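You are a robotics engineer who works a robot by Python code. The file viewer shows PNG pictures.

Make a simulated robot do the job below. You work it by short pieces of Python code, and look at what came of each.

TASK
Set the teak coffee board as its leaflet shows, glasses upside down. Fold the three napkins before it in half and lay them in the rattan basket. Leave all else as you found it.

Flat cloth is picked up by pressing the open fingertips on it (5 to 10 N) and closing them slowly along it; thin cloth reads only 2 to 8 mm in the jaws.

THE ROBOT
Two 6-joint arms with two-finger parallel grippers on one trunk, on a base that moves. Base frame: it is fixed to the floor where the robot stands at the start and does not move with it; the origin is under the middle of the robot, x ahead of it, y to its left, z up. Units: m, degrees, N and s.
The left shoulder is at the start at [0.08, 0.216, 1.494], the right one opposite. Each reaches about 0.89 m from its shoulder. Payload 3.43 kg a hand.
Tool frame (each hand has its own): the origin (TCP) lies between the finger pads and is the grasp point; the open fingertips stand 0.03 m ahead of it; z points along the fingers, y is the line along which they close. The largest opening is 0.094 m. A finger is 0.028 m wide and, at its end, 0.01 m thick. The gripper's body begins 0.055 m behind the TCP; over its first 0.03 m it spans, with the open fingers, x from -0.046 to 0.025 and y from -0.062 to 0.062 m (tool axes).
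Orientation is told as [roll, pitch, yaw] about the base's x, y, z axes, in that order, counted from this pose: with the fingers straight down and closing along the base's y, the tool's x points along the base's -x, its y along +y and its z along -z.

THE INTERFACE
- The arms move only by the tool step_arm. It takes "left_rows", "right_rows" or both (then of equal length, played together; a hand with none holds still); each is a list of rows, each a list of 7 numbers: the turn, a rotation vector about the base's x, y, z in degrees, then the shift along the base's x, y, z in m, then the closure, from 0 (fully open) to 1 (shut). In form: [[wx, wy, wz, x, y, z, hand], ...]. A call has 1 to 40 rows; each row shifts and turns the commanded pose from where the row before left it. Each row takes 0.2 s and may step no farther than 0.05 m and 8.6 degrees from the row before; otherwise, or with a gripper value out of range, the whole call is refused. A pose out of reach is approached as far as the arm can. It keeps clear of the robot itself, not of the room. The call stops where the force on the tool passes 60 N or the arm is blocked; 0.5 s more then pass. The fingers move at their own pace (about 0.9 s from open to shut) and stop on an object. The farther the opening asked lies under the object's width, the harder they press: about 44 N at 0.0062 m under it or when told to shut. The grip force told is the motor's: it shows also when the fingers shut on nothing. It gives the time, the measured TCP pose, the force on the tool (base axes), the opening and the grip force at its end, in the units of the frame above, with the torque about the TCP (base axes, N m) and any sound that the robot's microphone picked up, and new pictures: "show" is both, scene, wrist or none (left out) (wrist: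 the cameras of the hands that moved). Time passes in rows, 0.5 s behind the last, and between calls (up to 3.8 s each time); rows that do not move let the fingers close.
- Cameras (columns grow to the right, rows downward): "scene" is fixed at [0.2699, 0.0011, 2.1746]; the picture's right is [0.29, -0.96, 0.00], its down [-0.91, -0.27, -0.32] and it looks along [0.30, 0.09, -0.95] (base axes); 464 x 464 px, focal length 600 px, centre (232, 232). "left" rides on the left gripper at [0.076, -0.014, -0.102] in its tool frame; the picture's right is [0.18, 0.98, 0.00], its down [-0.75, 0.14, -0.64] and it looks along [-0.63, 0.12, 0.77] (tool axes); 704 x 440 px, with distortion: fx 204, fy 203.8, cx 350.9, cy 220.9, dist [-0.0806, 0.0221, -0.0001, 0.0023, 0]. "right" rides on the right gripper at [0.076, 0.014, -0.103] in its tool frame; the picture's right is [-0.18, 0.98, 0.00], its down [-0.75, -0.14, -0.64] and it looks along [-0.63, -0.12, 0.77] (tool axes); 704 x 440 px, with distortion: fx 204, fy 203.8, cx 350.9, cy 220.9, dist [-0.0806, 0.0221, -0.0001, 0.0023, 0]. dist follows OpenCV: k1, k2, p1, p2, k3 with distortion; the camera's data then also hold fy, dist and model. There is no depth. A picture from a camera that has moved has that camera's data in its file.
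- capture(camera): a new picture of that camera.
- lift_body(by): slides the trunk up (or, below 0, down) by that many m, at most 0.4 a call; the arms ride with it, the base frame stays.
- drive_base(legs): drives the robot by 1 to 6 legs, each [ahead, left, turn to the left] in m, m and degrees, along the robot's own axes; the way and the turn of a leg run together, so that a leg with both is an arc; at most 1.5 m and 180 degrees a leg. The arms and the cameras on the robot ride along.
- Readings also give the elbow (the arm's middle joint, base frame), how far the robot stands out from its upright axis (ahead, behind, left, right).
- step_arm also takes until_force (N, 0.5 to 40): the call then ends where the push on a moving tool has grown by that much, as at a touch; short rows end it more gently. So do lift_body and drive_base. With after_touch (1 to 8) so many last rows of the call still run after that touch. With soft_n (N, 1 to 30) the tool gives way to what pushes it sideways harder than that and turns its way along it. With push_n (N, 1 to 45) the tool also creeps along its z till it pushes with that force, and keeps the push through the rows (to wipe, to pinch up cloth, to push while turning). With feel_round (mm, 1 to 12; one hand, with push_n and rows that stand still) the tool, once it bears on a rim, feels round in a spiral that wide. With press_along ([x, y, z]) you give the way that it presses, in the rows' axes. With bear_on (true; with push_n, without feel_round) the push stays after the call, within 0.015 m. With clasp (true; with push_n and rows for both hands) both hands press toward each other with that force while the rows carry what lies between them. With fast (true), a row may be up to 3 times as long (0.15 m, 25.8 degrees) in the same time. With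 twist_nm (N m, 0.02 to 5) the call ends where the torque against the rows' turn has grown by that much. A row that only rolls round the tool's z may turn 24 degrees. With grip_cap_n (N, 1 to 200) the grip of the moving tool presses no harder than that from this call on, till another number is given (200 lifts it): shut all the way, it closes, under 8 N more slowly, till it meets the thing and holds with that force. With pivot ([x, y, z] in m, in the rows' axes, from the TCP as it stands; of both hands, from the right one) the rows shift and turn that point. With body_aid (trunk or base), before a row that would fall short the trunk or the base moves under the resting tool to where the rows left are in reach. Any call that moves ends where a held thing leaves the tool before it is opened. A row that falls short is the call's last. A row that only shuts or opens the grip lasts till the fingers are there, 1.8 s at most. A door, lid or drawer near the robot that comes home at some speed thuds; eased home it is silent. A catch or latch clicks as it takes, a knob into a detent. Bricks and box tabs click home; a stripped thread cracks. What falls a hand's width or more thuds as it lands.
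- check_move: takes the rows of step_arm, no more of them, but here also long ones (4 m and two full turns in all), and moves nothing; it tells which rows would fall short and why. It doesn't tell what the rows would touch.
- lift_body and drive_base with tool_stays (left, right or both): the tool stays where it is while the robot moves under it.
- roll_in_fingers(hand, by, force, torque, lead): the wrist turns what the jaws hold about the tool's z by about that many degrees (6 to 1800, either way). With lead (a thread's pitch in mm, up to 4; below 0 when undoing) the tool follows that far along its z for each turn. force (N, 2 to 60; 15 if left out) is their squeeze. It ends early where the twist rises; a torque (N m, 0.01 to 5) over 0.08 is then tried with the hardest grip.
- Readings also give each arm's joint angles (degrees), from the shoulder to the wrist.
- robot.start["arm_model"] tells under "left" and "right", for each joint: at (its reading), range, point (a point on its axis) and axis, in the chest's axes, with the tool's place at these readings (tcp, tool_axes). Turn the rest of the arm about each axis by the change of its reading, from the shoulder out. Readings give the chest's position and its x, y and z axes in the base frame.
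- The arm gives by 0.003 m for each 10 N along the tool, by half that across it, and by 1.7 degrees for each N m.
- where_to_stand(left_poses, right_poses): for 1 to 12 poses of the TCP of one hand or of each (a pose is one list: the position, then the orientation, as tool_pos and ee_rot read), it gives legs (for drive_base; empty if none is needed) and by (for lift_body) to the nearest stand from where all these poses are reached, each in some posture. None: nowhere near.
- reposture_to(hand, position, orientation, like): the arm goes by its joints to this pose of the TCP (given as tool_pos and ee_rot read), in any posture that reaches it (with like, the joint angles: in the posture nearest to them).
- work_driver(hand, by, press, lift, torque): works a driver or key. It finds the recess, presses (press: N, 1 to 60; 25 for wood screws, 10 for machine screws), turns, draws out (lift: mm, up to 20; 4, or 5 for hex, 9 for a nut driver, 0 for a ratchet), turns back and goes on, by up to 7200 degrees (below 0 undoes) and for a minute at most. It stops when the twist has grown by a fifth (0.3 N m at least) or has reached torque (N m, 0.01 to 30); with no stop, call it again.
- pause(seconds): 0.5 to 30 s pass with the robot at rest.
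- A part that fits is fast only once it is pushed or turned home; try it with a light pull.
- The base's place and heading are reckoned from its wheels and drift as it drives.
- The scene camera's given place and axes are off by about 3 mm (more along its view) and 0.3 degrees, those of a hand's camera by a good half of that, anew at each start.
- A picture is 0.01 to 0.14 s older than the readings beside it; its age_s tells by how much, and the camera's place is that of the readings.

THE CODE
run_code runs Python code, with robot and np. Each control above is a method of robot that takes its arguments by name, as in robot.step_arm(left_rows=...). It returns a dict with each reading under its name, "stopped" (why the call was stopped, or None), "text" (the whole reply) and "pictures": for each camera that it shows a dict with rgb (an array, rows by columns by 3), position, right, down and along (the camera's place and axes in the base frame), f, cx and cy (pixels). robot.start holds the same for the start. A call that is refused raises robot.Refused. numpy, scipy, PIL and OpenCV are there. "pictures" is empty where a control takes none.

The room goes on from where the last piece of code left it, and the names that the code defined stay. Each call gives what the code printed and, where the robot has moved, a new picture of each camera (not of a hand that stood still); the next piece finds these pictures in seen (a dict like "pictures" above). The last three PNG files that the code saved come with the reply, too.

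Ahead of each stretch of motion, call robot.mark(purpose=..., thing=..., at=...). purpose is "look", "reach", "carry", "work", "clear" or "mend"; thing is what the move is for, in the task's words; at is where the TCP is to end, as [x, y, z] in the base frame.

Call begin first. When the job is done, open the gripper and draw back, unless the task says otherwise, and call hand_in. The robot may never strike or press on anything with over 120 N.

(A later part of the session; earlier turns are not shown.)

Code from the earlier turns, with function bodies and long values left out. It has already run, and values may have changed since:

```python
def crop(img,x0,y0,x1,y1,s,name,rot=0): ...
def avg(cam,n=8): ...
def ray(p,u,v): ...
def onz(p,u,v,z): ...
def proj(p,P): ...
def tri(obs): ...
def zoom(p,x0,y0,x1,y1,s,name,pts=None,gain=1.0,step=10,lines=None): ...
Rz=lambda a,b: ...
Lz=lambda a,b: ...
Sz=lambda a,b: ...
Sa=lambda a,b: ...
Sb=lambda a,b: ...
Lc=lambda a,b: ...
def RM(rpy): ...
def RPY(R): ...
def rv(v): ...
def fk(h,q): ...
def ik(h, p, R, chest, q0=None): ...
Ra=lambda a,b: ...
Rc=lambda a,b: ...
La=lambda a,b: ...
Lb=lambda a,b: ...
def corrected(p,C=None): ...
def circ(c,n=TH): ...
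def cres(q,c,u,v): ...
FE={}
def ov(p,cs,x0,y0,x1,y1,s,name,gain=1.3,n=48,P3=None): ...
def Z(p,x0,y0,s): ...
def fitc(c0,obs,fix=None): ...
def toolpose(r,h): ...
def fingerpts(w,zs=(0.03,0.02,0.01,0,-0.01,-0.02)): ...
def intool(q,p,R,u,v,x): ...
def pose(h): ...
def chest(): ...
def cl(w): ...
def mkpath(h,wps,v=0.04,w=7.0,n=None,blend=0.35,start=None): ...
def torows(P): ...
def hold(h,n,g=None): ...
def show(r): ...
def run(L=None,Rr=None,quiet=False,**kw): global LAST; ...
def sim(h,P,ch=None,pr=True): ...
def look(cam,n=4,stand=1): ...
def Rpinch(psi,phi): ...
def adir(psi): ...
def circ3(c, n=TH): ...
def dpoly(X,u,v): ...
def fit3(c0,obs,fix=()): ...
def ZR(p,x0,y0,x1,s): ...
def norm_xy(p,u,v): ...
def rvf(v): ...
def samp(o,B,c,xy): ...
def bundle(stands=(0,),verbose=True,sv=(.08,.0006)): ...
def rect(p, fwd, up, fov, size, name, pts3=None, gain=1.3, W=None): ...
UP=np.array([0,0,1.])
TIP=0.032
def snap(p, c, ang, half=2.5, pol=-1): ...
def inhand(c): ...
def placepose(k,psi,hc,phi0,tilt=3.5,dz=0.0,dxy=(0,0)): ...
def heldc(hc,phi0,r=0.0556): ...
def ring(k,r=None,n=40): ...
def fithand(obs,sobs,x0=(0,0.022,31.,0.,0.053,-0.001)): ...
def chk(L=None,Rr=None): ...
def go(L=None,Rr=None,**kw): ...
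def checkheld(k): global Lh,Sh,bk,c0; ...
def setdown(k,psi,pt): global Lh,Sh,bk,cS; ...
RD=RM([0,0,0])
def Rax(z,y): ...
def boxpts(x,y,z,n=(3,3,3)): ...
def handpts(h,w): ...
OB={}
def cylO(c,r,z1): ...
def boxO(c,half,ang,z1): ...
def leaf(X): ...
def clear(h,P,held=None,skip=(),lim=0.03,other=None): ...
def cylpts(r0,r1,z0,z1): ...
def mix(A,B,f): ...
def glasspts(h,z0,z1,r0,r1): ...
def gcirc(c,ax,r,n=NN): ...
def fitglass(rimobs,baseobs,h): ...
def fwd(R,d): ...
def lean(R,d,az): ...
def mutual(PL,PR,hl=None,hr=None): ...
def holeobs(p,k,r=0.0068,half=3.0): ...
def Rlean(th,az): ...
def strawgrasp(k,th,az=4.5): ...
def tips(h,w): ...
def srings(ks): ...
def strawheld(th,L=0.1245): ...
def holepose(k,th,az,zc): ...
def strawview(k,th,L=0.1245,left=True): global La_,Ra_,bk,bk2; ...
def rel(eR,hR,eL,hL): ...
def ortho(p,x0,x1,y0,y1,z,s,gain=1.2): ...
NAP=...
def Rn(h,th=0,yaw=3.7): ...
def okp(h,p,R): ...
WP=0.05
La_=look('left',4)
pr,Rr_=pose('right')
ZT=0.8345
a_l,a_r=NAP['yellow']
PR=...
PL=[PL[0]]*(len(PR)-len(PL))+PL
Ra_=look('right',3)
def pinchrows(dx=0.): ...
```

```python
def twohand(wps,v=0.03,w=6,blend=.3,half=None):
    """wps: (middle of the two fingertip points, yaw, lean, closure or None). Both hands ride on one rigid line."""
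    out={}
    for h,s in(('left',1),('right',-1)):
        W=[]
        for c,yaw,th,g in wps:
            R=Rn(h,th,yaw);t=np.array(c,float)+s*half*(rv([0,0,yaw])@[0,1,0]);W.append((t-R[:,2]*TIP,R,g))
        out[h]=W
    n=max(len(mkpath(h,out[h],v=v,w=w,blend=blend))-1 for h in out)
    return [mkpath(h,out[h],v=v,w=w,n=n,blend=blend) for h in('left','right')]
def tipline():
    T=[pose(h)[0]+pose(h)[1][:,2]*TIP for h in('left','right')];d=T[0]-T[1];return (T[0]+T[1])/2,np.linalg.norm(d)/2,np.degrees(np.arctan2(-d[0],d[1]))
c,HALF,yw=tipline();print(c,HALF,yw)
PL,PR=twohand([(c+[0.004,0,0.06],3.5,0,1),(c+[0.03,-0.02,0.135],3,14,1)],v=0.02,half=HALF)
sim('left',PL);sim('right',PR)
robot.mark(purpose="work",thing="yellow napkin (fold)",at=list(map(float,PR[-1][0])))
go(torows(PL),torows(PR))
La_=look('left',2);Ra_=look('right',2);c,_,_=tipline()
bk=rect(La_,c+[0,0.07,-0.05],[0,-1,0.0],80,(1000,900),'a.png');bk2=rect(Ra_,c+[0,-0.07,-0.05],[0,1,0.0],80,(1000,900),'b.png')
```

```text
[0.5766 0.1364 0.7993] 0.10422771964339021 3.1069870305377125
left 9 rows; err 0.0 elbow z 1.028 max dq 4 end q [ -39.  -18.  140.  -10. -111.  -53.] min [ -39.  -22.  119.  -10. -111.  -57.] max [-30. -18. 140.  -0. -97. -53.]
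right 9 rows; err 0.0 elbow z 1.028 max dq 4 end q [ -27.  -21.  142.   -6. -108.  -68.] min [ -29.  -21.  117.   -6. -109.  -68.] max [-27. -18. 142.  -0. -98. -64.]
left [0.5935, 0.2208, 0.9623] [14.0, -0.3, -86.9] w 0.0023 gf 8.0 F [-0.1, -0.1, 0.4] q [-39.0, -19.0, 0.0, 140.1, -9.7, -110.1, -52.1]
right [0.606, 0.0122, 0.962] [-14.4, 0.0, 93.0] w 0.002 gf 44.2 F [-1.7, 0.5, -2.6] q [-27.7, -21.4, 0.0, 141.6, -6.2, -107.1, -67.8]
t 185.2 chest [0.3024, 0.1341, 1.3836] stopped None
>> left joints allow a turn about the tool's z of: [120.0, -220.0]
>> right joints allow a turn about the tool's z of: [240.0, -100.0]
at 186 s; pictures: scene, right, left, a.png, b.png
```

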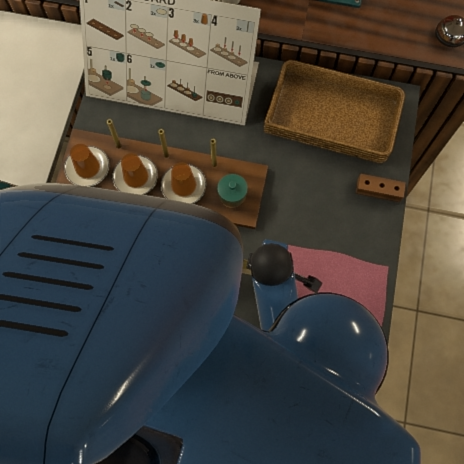

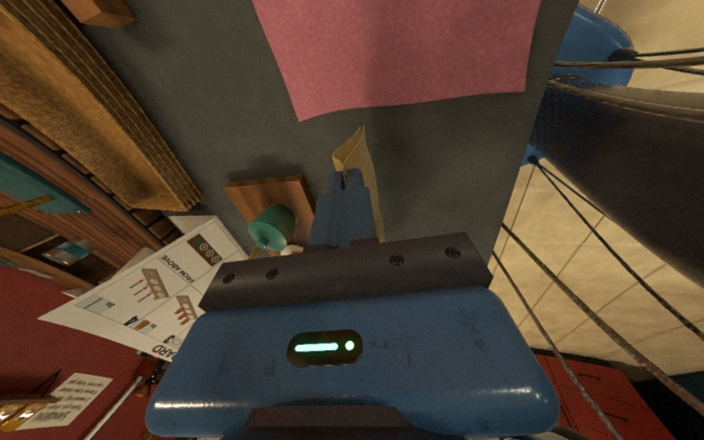

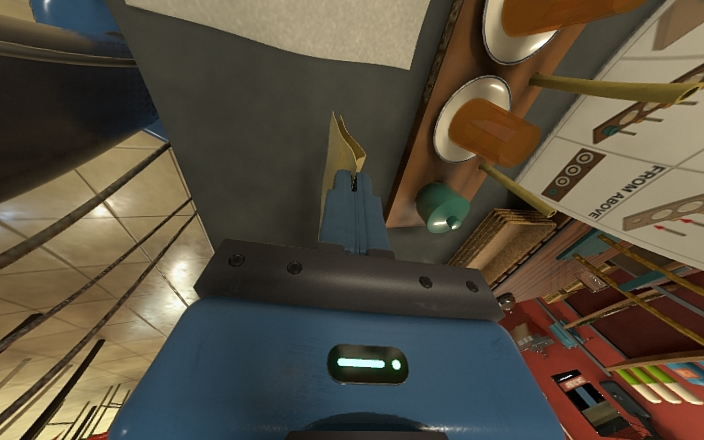

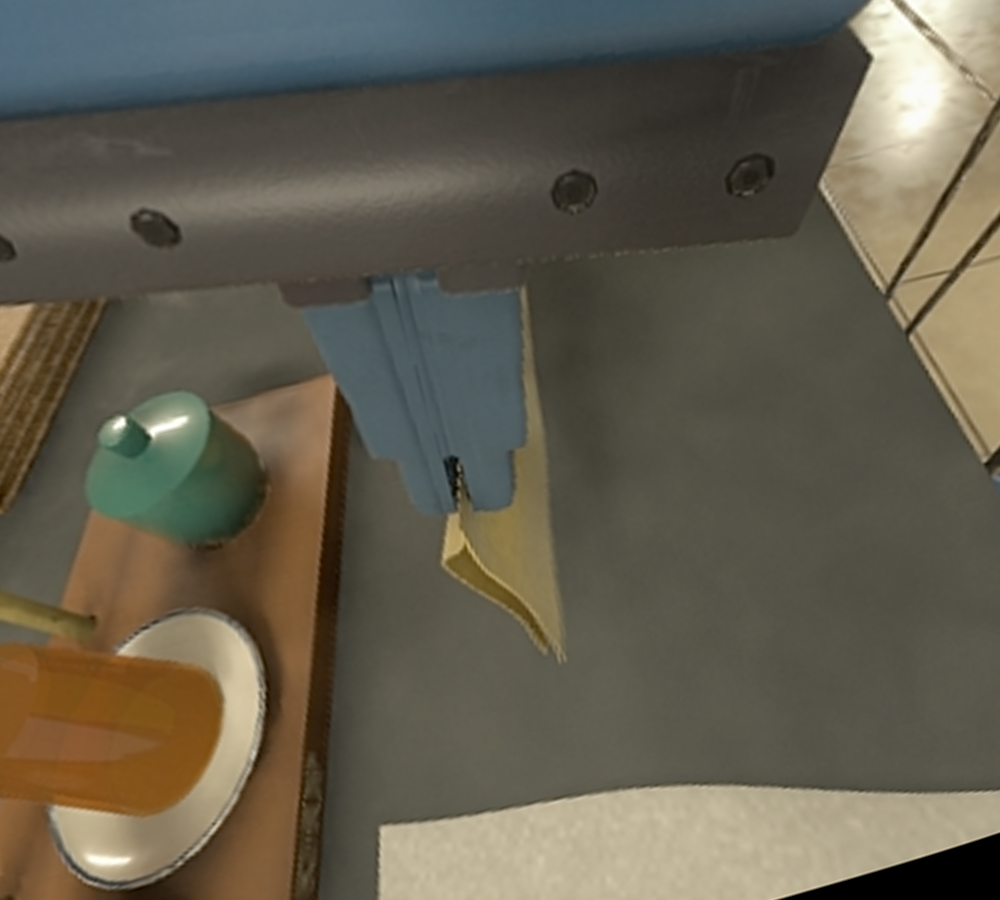

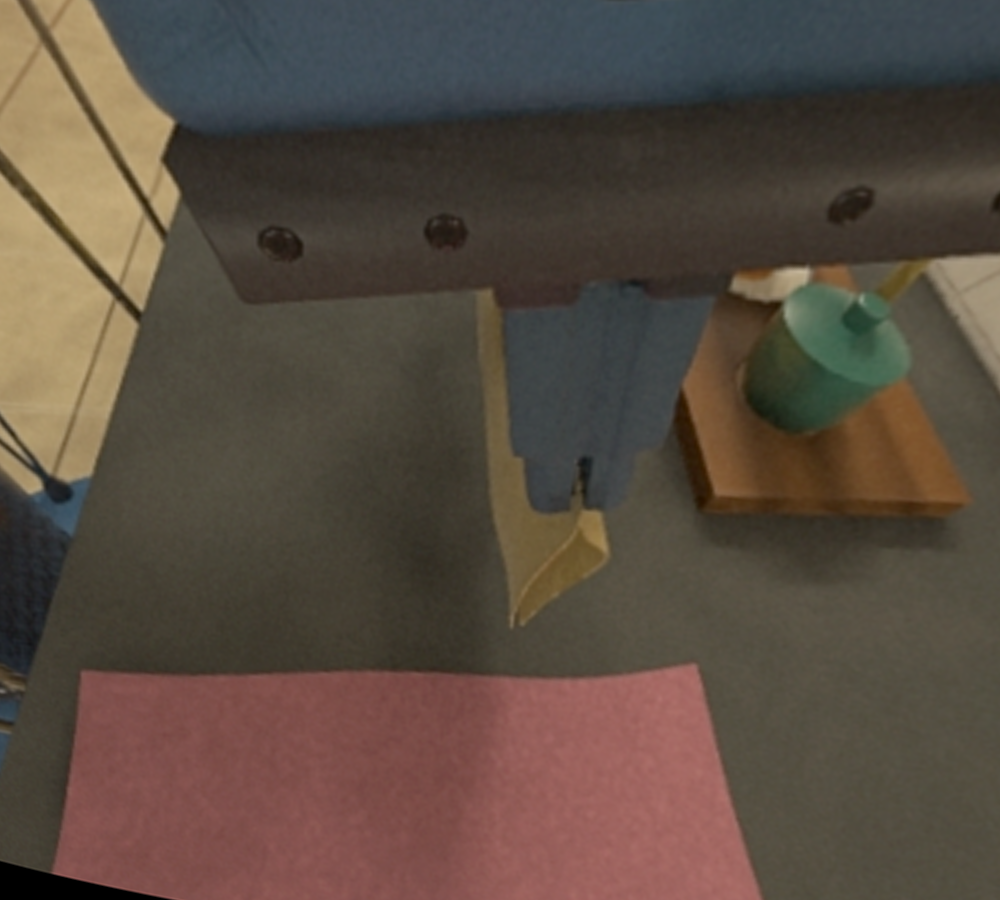

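```python
BY=-0.036
c,_,yw=tipline()
PL,PR=twohand([([0.70,BY+0.02,0.975],1,28,1),([0.90,BY,1.01],0,48,1),([1.145,BY,1.03],0,62,1)],v=0.032,half=HALF)
sim('left',PL);sim('right',PR);clear('left',PL,lim=.06);clear('right',PR,lim=.06)
robot.mark(purpose="carry",thing="yellow napkin",at=list(map(float,PR[-1][0])))
go(torows(PL),torows(PR))
La_=look('left',2);Ra_=look('right',2);Sa_=look('scene',4);c,_,_=tipline()
BK=np.array([[x,y,.845] for x in np.linspace(.993,1.183,9) for y in(-.192,.12)]+[[x,y,.845] for x in(.993,1.183) for y in np.linspace(-.192,.12,13)])
bk=rect(La_,c+[-0.02,0.0,-0.1],UP,95,(1100,1000),'a.png',BK);bk2=rect(Ra_,c+[-0.02,0,-0.1],UP,95,(1100,1000),'b.png',BK)
```

```text
left 21 rows; err 0.0 elbow z 1.019 max dq 10 end q [-27.  51.  38. -41. -37. -42.] min [ -51.  -19.   38.  -41. -111.  -56.] max [-27.  51. 140. -10. -37. -42.]
right 21 rows; err 0.0 elbow z 1.02 max dq 8 end q [  6.  35.  67.   8. -41. -99.] min [ -28.  -22.   67.   -6. -107.  -99.] max [ 11.  35. 144.   8. -41. -68.]
left {}
right {}
left [1.1177, 0.0682, 1.0453] [61.7, 0.2, -89.9] w 0.0023 gf 7.8 F [0.8, -0.6, 1.8] q [-27.0, 51.2, 0.0, 37.9, -41.0, -37.7, -42.0]
right [1.1169, -0.1406, 1.0449] [-62.1, 0.2, 90.0] w 0.002 gf 43.7 F [-1.1, 3.2, -2.9] q [6.1, 35.0, 0.0, 67.6, 8.1, -40.9, -99.1]
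t 190.9 chest [0.3026, 0.1339, 1.3836] stopped None
>> left joints allow a turn about the tool's z of: [130.0, -210.0]
>> right joints allow a turn about the tool's z of: [270.0, -70.0]
at 192 s; pictures: scene, right, left, a.png, b.png
```

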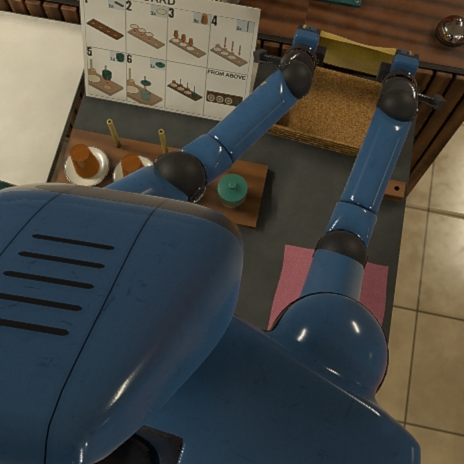

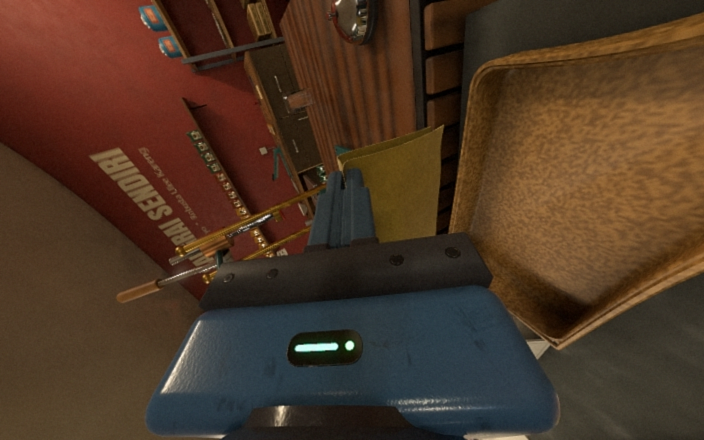

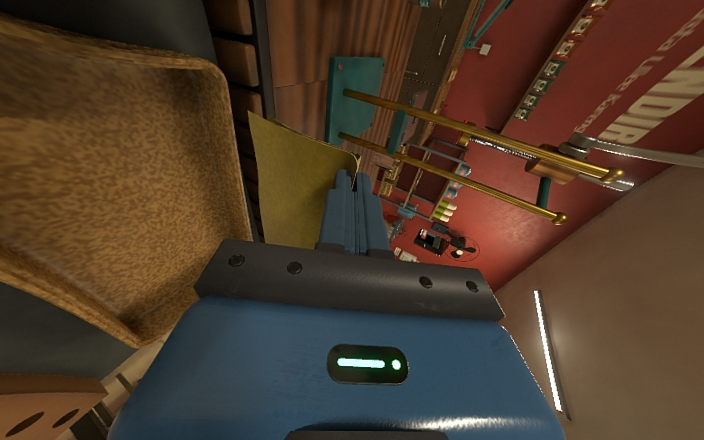

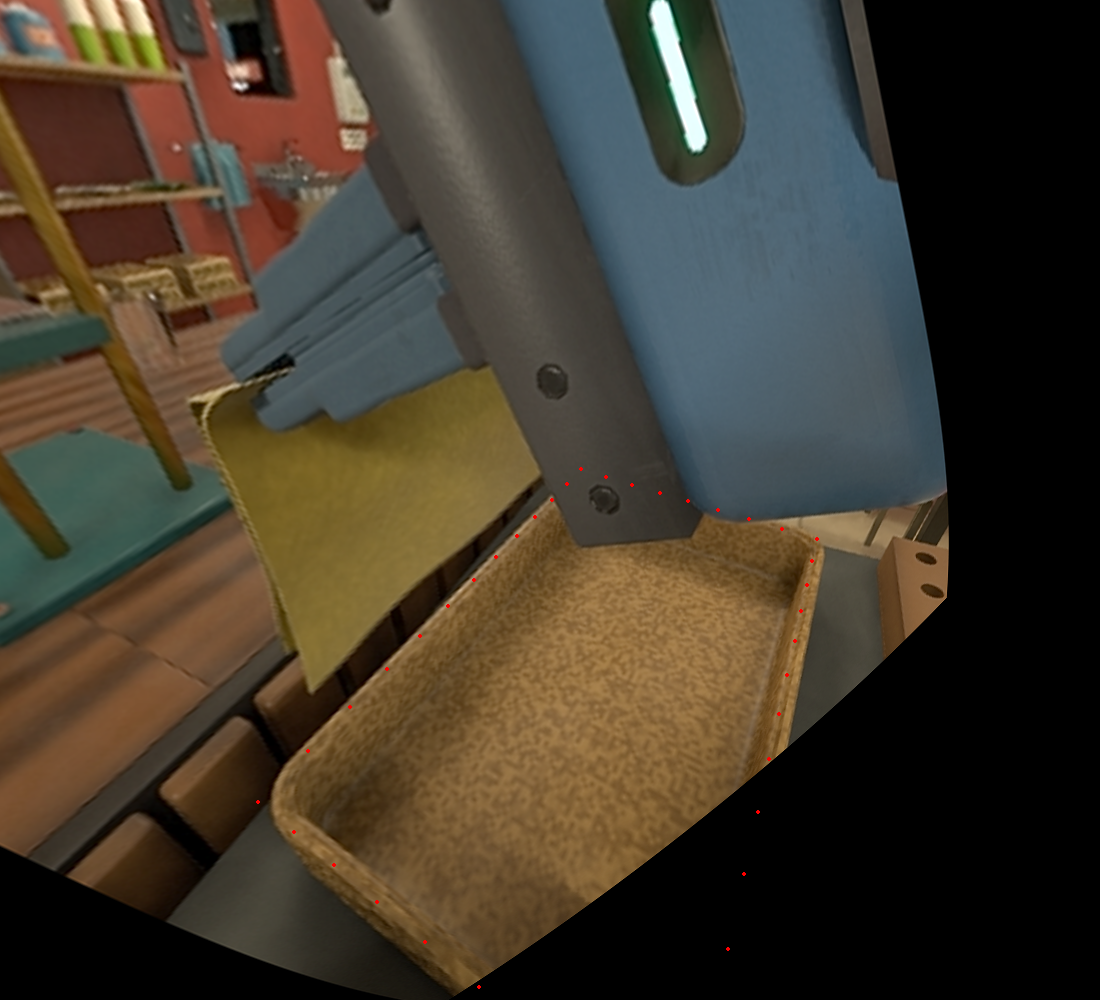

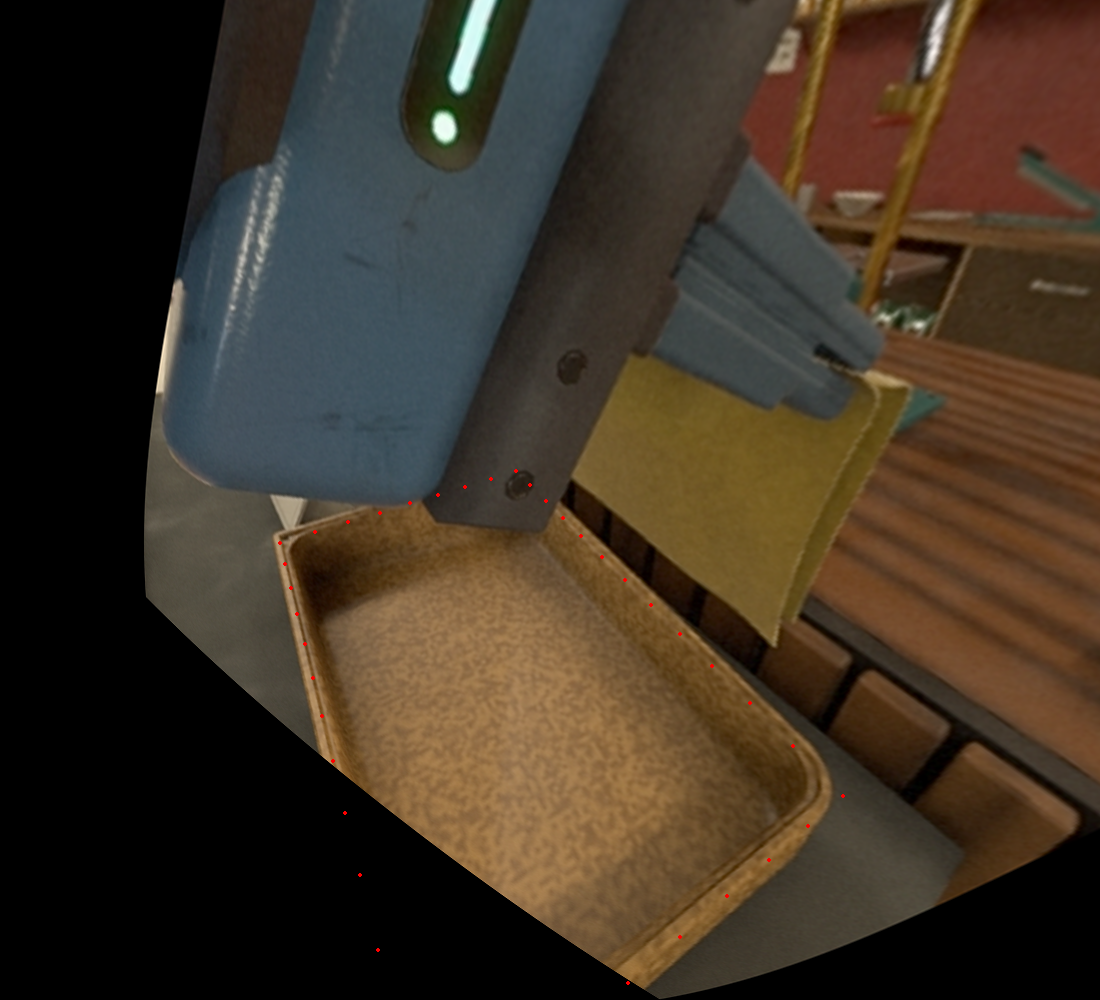

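```python
def onpl(o,ax,val):
    c0,d=ray(corrected(o[0]),*o[1:]);return c0+d*(val-c0[ax])/d[ax]
print('hem',onpl(bk(309,693),1,0.089),onpl(bk(292,652),1,0.089),onpl(bk2(776,645),1,-0.161),onpl(bk2(790,622),1,-0.161))
print('bend',onpl(bk(192,402),1,0.089),onpl(bk2(910,387),1,-0.161),'fold',onpl(bk(290,370),1,0.089))
for z in(0.80,0.805): print(z,'floor edges',[onpl(o,2,z) for o in(bk(560,565),bk(470,645),bk(770,572),bk(770,690),bk2(570,580),bk2(700,735),bk2(400,575),bk2(345,690))])
CZ=1.272
def simat(PL,PR,cz):
    ch=chest();ch[2]=cz;sim('left',PL,ch);sim('right',PR,ch)
```

```text
hem [1.1667 0.089  0.8969] [1.1647 0.089  0.9244] [ 1.1405 -0.161   0.9406] [ 1.1437 -0.161   0.9503]
bend [1.1555 0.089  1.0272] [ 1.1558 -0.161   1.0296] fold [1.1114 0.089  1.0439]
0.8 floor edges [array([ 1.1637, -0.1191,  0.8   ]), array([ 1.1787, -0.0196,  0.8   ]), array([ 1.015 , -0.1948,  0.8   ]), array([ 0.9951, -0.0849,  0.8   ]), array([1.1773, 0.0207, 0.8   ]), array([ 1.174 , -0.1245,  0.8   ]), array([1.0644, 0.0939, 0.8   ]), array([1.004 , 0.0101, 0.8   ])]
0.805 floor edges [array([ 1.1611, -0.1144,  0.805 ]), array([ 1.1759, -0.0166,  0.805 ]), array([ 1.0151, -0.1888,  0.805 ]), array([ 0.9956, -0.0808,  0.805 ]), array([1.1745, 0.0164, 0.805 ]), array([ 1.1712, -0.1261,  0.805 ]), array([1.0636, 0.0884, 0.805 ]), array([1.0042, 0.0061, 0.805 ])]
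at 192 s; pictures: none, as the robot has not moved
```

```python
robot.mark(purpose="carry",thing="yellow napkin",at=[1.031,BY-HALF,0.846])
LAST=robot.lift_body(by=-0.108);show(LAST)
La_=look('left',2);Ra_=look('right',2);c,_,_=tipline();print(c)
bk=rect(La_,c+[-0.02,0.05,-0.07],UP,80,(1000,900),'a.png');bk2=rect(Ra_,c+[-0.02,-0.05,-0.07],UP,80,(1000,900),'b.png')
def drape(dz=0.,dx=0.):
    return twohand([([1.131+dx,BY,0.902+dz],0,57,1),([1.088+dx,BY,0.857+dz],0,44,1),([1.047+dx,BY,0.819+dz],0,30,1)],v=0.012,w=4,half=HALF)
PL,PR=drape();sim('left',PL);sim('right',PR);clear('left',PL,lim=.04);clear('right',PR,lim=.04);chk(torows(PL),torows(PR))
```

```text
left [1.1168, 0.068, 0.9379] [61.7, 0.2, -89.9] w 0.0023 gf 8.1 F [1.2, 0.4, 1.8] q [-27.0, 51.0, 0.0, 38.3, -40.8, -37.9, -42.3]
right [1.1165, -0.1406, 0.9381] [-61.9, -0.3, 90.0] w 0.002 gf 44.1 F [-1.3, 3.2, -3.0] q [6.2, 35.1, 0.0, 67.7, 8.4, -41.4, -99.0]
t 193.8 chest [0.3023, 0.134, 1.2757] stopped None
[ 1.1449 -0.0362  0.9229]
left 12 rows; err 0.0 elbow z 1.059 max dq 3 end q [-27.  49.  40. -15. -63. -59.] min [-27.  48.  38. -41. -63. -59.] max [-27.  51.  44. -15. -38. -42.]
right 12 rows; err 0.0 elbow z 0.991 max dq 3 end q [  6.  34.  68.   3. -72. -96.] min [  6.  33.  68.   3. -72. -99.] max [  6.  35.  70.   8. -41. -96.]
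left {'table': (0.017, 12), 'basket': (0.011, 12)}
right {'table': (0.017, 12), 'basket': (0.011, 12)}
at 194 s; pictures: scene, right, left, a.png, b.png
```

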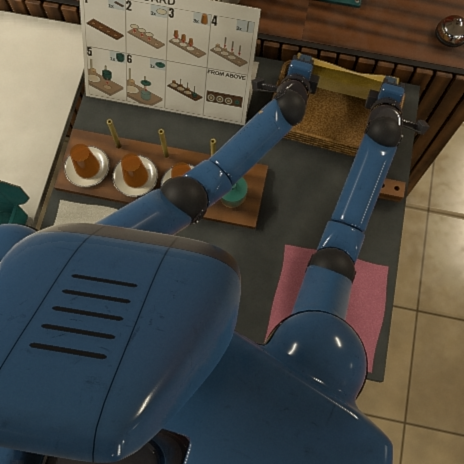

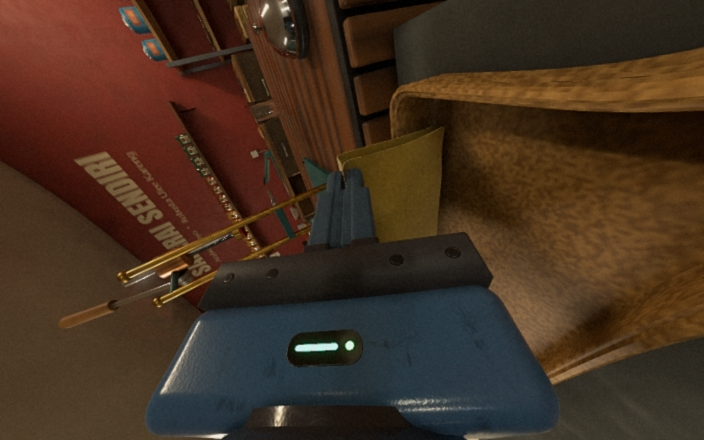

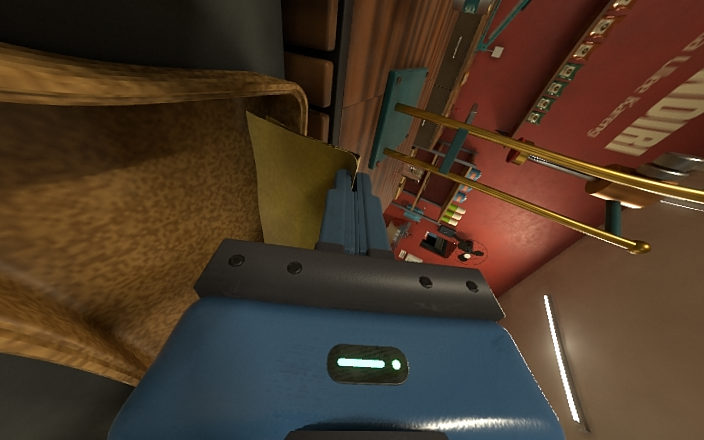

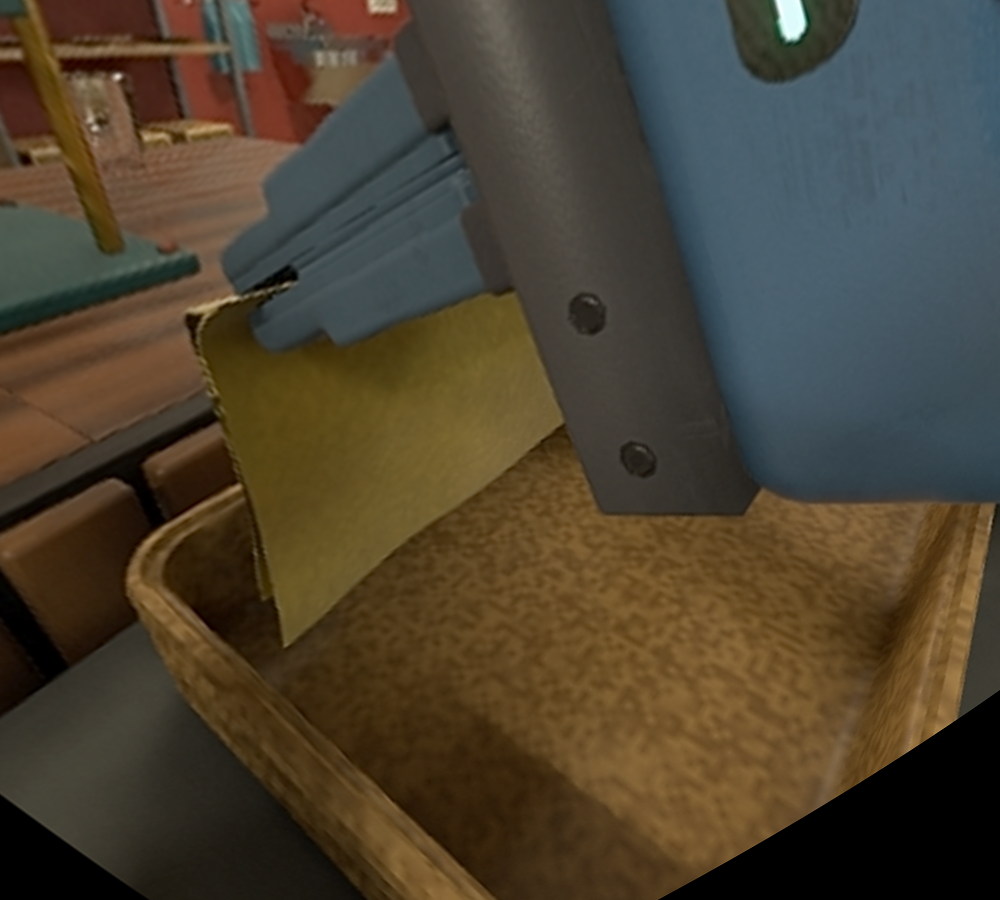

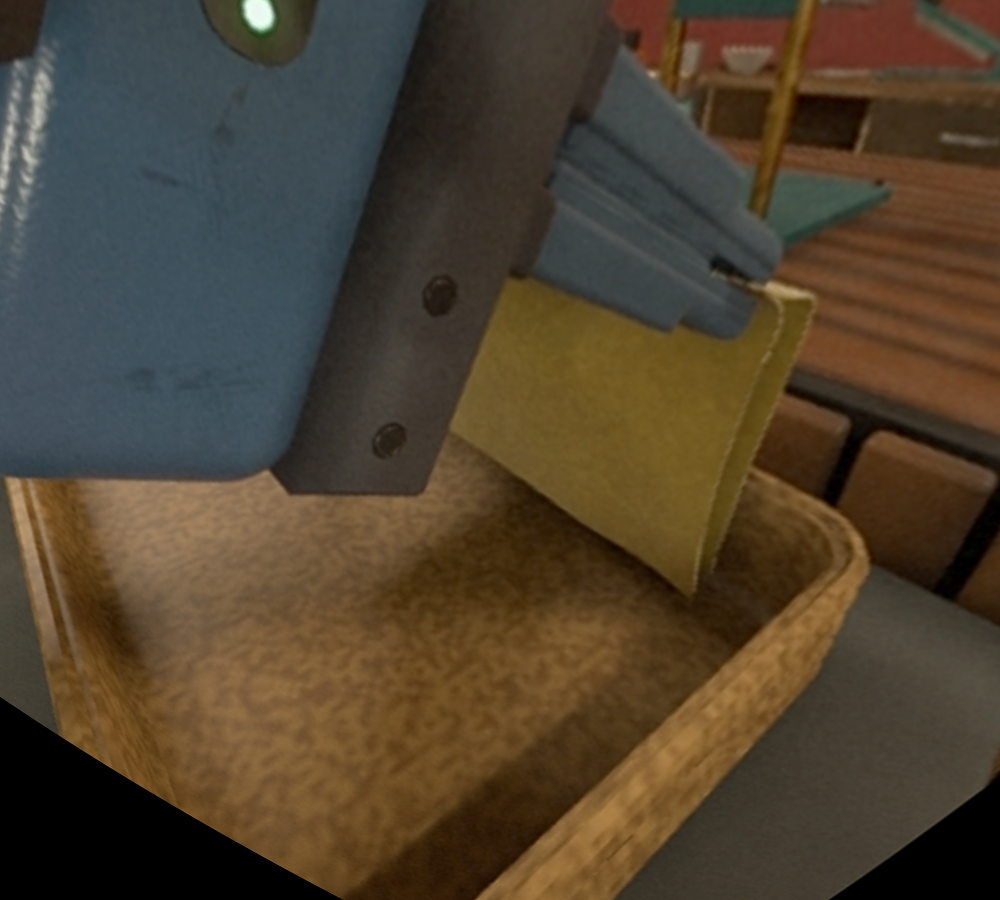

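```python
def drape(dz=0.,dx=0.):
    return twohand([([1.137+dx,BY,0.907+dz],0,60,1),([1.108+dx,BY,0.889+dz],0,53,1),([1.072+dx,BY,0.856+dz],0,42,1),([1.047+dx,BY,0.819+dz],0,30,1)],v=0.012,w=4,half=HALF,blend=.25)
PL,PR=drape()
robot.mark(purpose="carry",thing="yellow napkin",at=list(map(float,PR[-1][0])))
go(torows(PL),torows(PR))
La_=look('left',2);Ra_=look('right',2);c,_,_=tipline();print(c)
bk=rect(La_,c+[0.04,0.07,-0.01],UP,80,(1000,900),'a.png');bk2=rect(Ra_,c+[0.04,-0.07,-0.01],UP,80,(1000,900),'b.png')
Sa_=look('scene',5);zoom(Sa_,250,40,430,180,6,'c.png',gain=1.3)
```

```text
left [1.0316, 0.0685, 0.8451] [30.0, -0.3, -90.0] w 0.0023 gf 7.8 F [1.0, 0.7, 2.3] q [-27.2, 48.9, 0.0, 40.1, -14.6, -62.5, -59.1]
right [1.0315, -0.1403, 0.8457] [-29.9, 0.2, 90.1] w 0.002 gf 44.2 F [-1.3, 0.9, -1.3] q [6.1, 33.6, 0.0, 68.3, 3.0, -72.2, -96.4]
t 196.9 chest [0.3027, 0.1339, 1.2756] stopped None
>> left joints allow a turn about the tool's z of: [110.0, -230.0]
>> right joints allow a turn about the tool's z of: [260.0, -70.0]
[ 1.0475 -0.036   0.8177]
at 197 s; pictures: scene, right, left, a.png, b.png, c.png
```

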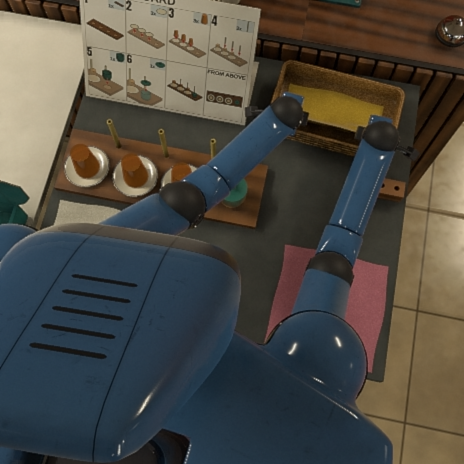

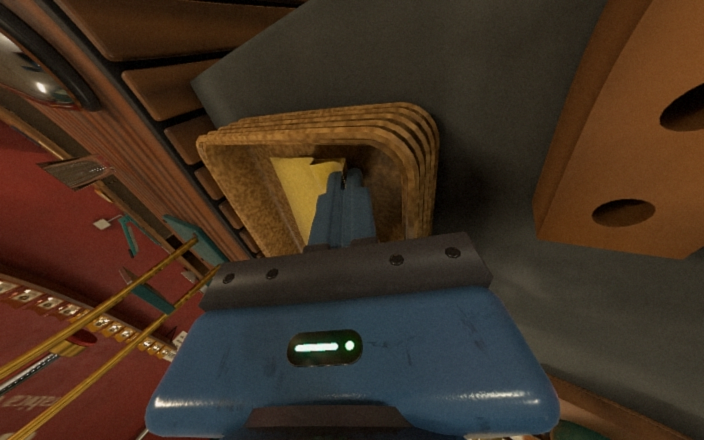

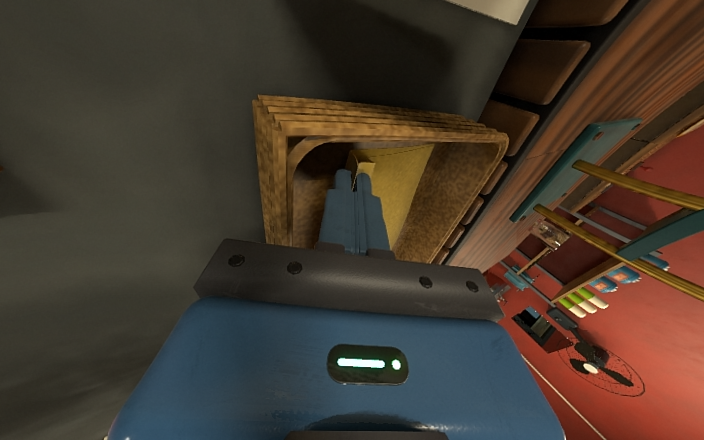

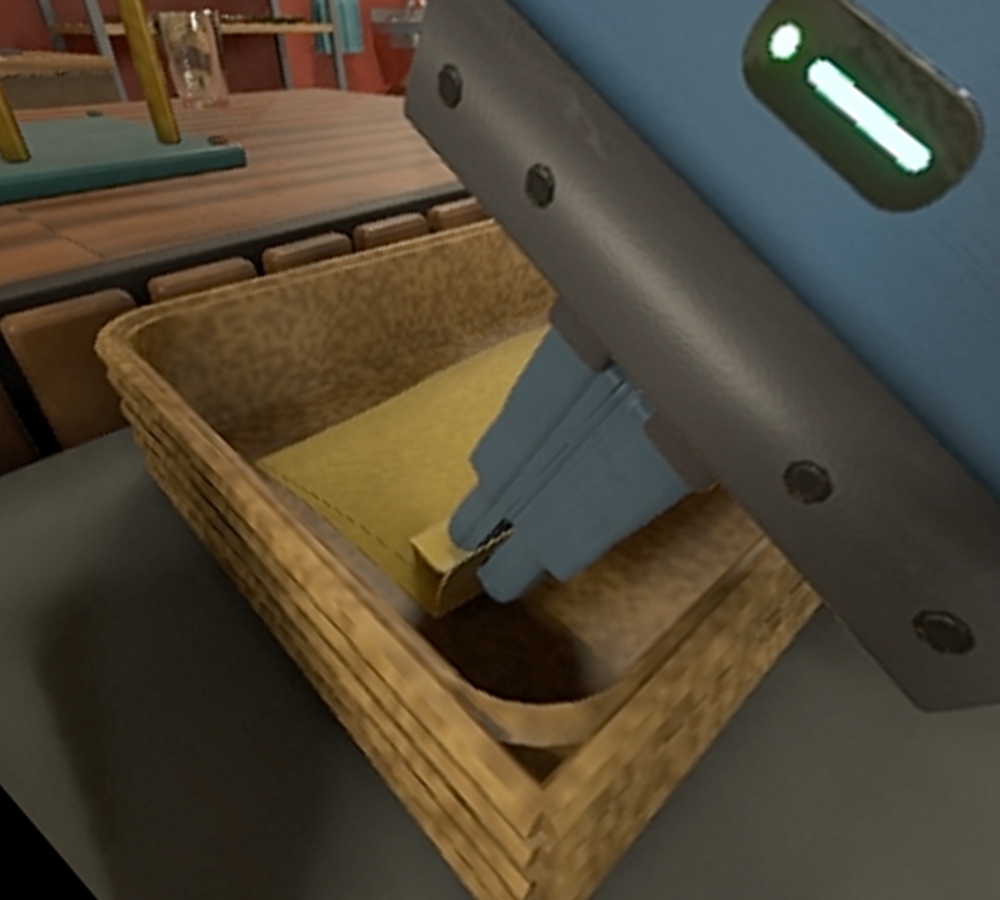

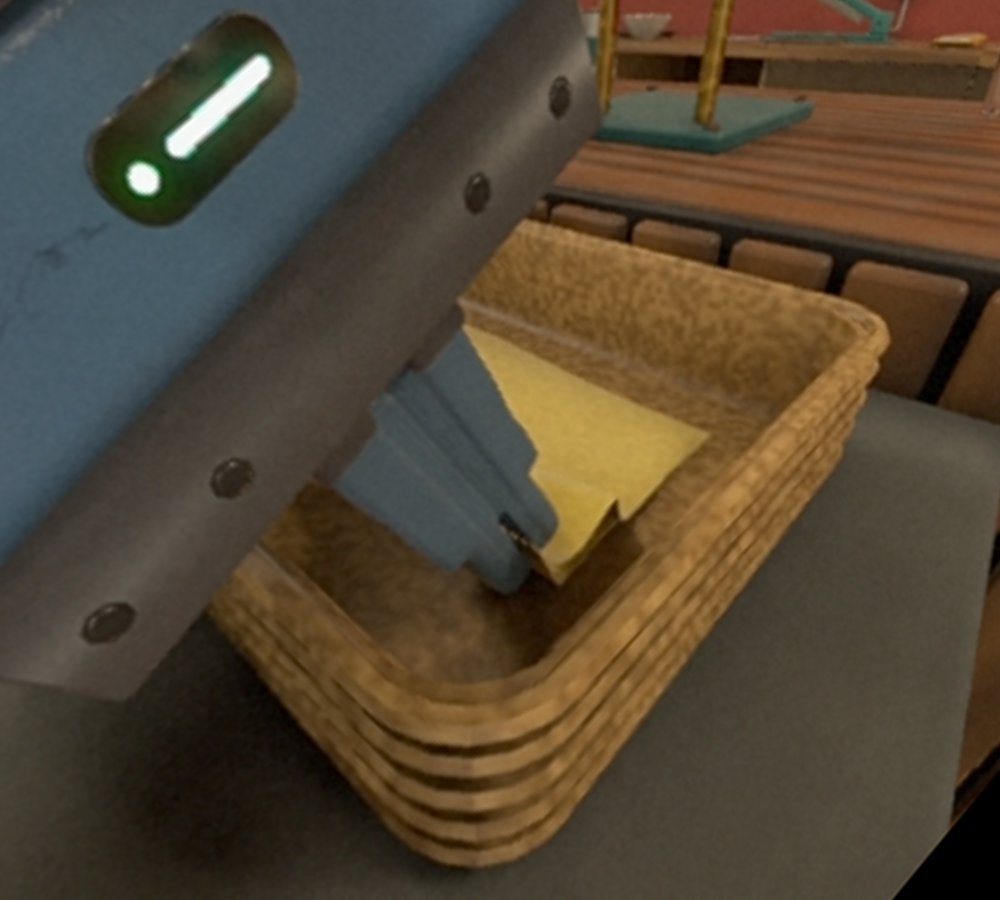

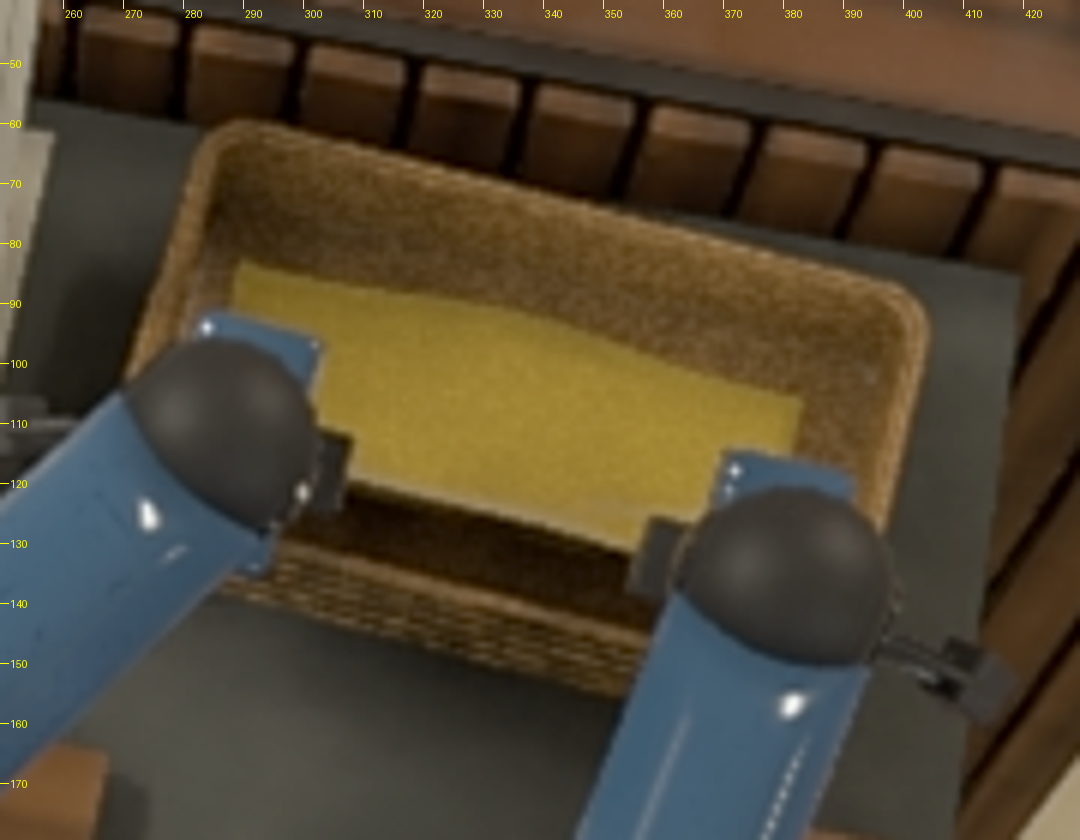

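```python
def letgo(dz=0.,dx=0.):
    g=cl(0.017)
    PL,PR=twohand([([1.041+dx,BY,0.817+dz],0,24,1)],v=0.005,w=4,half=HALF)
    go(torows(PL),torows(PR),quiet=True)
    robot.mark(purpose="clear",thing="napkin",at=[1.01,BY-HALF,0.90])
    go(hold('left',1,g),hold('right',1,g),quiet=True)
    PL,PR=twohand([([1.031+dx,BY,0.838+dz],0,24,g),([1.02+dx,BY,0.885],0,24,g)],v=0.014,half=HALF)
    go(torows(PL),torows(PR))
def basketview():
    global La_,Ra_,Sa_
    La_=look('left',2);Ra_=look('right',2);Sa_=look('scene',5)
    rect(La_,[1.08,0.0,0.81],UP,70,(1000,800),'a.png');rect(Ra_,[1.08,-0.07,0.81],UP,70,(1000,800),'b.png')
    ortho(Sa_,0.96,1.22,-0.22,0.15,0.808,3000).save('c.png')
letgo();basketview()
```

```text
left [1.0065, 0.0679, 0.9143] [23.9, 0.1, -90.0] w 0.0172 gf 0.0 F [2.0, 0.1, 1.9] q [-27.6, 47.8, 0.0, 56.5, -10.9, -83.0, -63.2]
right [1.0069, -0.1404, 0.9147] [-23.9, -0.2, 89.8] w 0.0168 gf 0.0 F [-0.7, 1.5, -3.5] q [6.3, 35.6, 0.0, 79.3, 2.6, -91.1, -95.4]
t 200.9 chest [0.3026, 0.1339, 1.2756] stopped None
>> left joints allow a turn about the tool's z of: [110.0, -230.0]
>> right joints allow a turn about the tool's z of: [260.0, -70.0]
at 201 s; pictures: scene, right, left, a.png, b.png, c.png
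```

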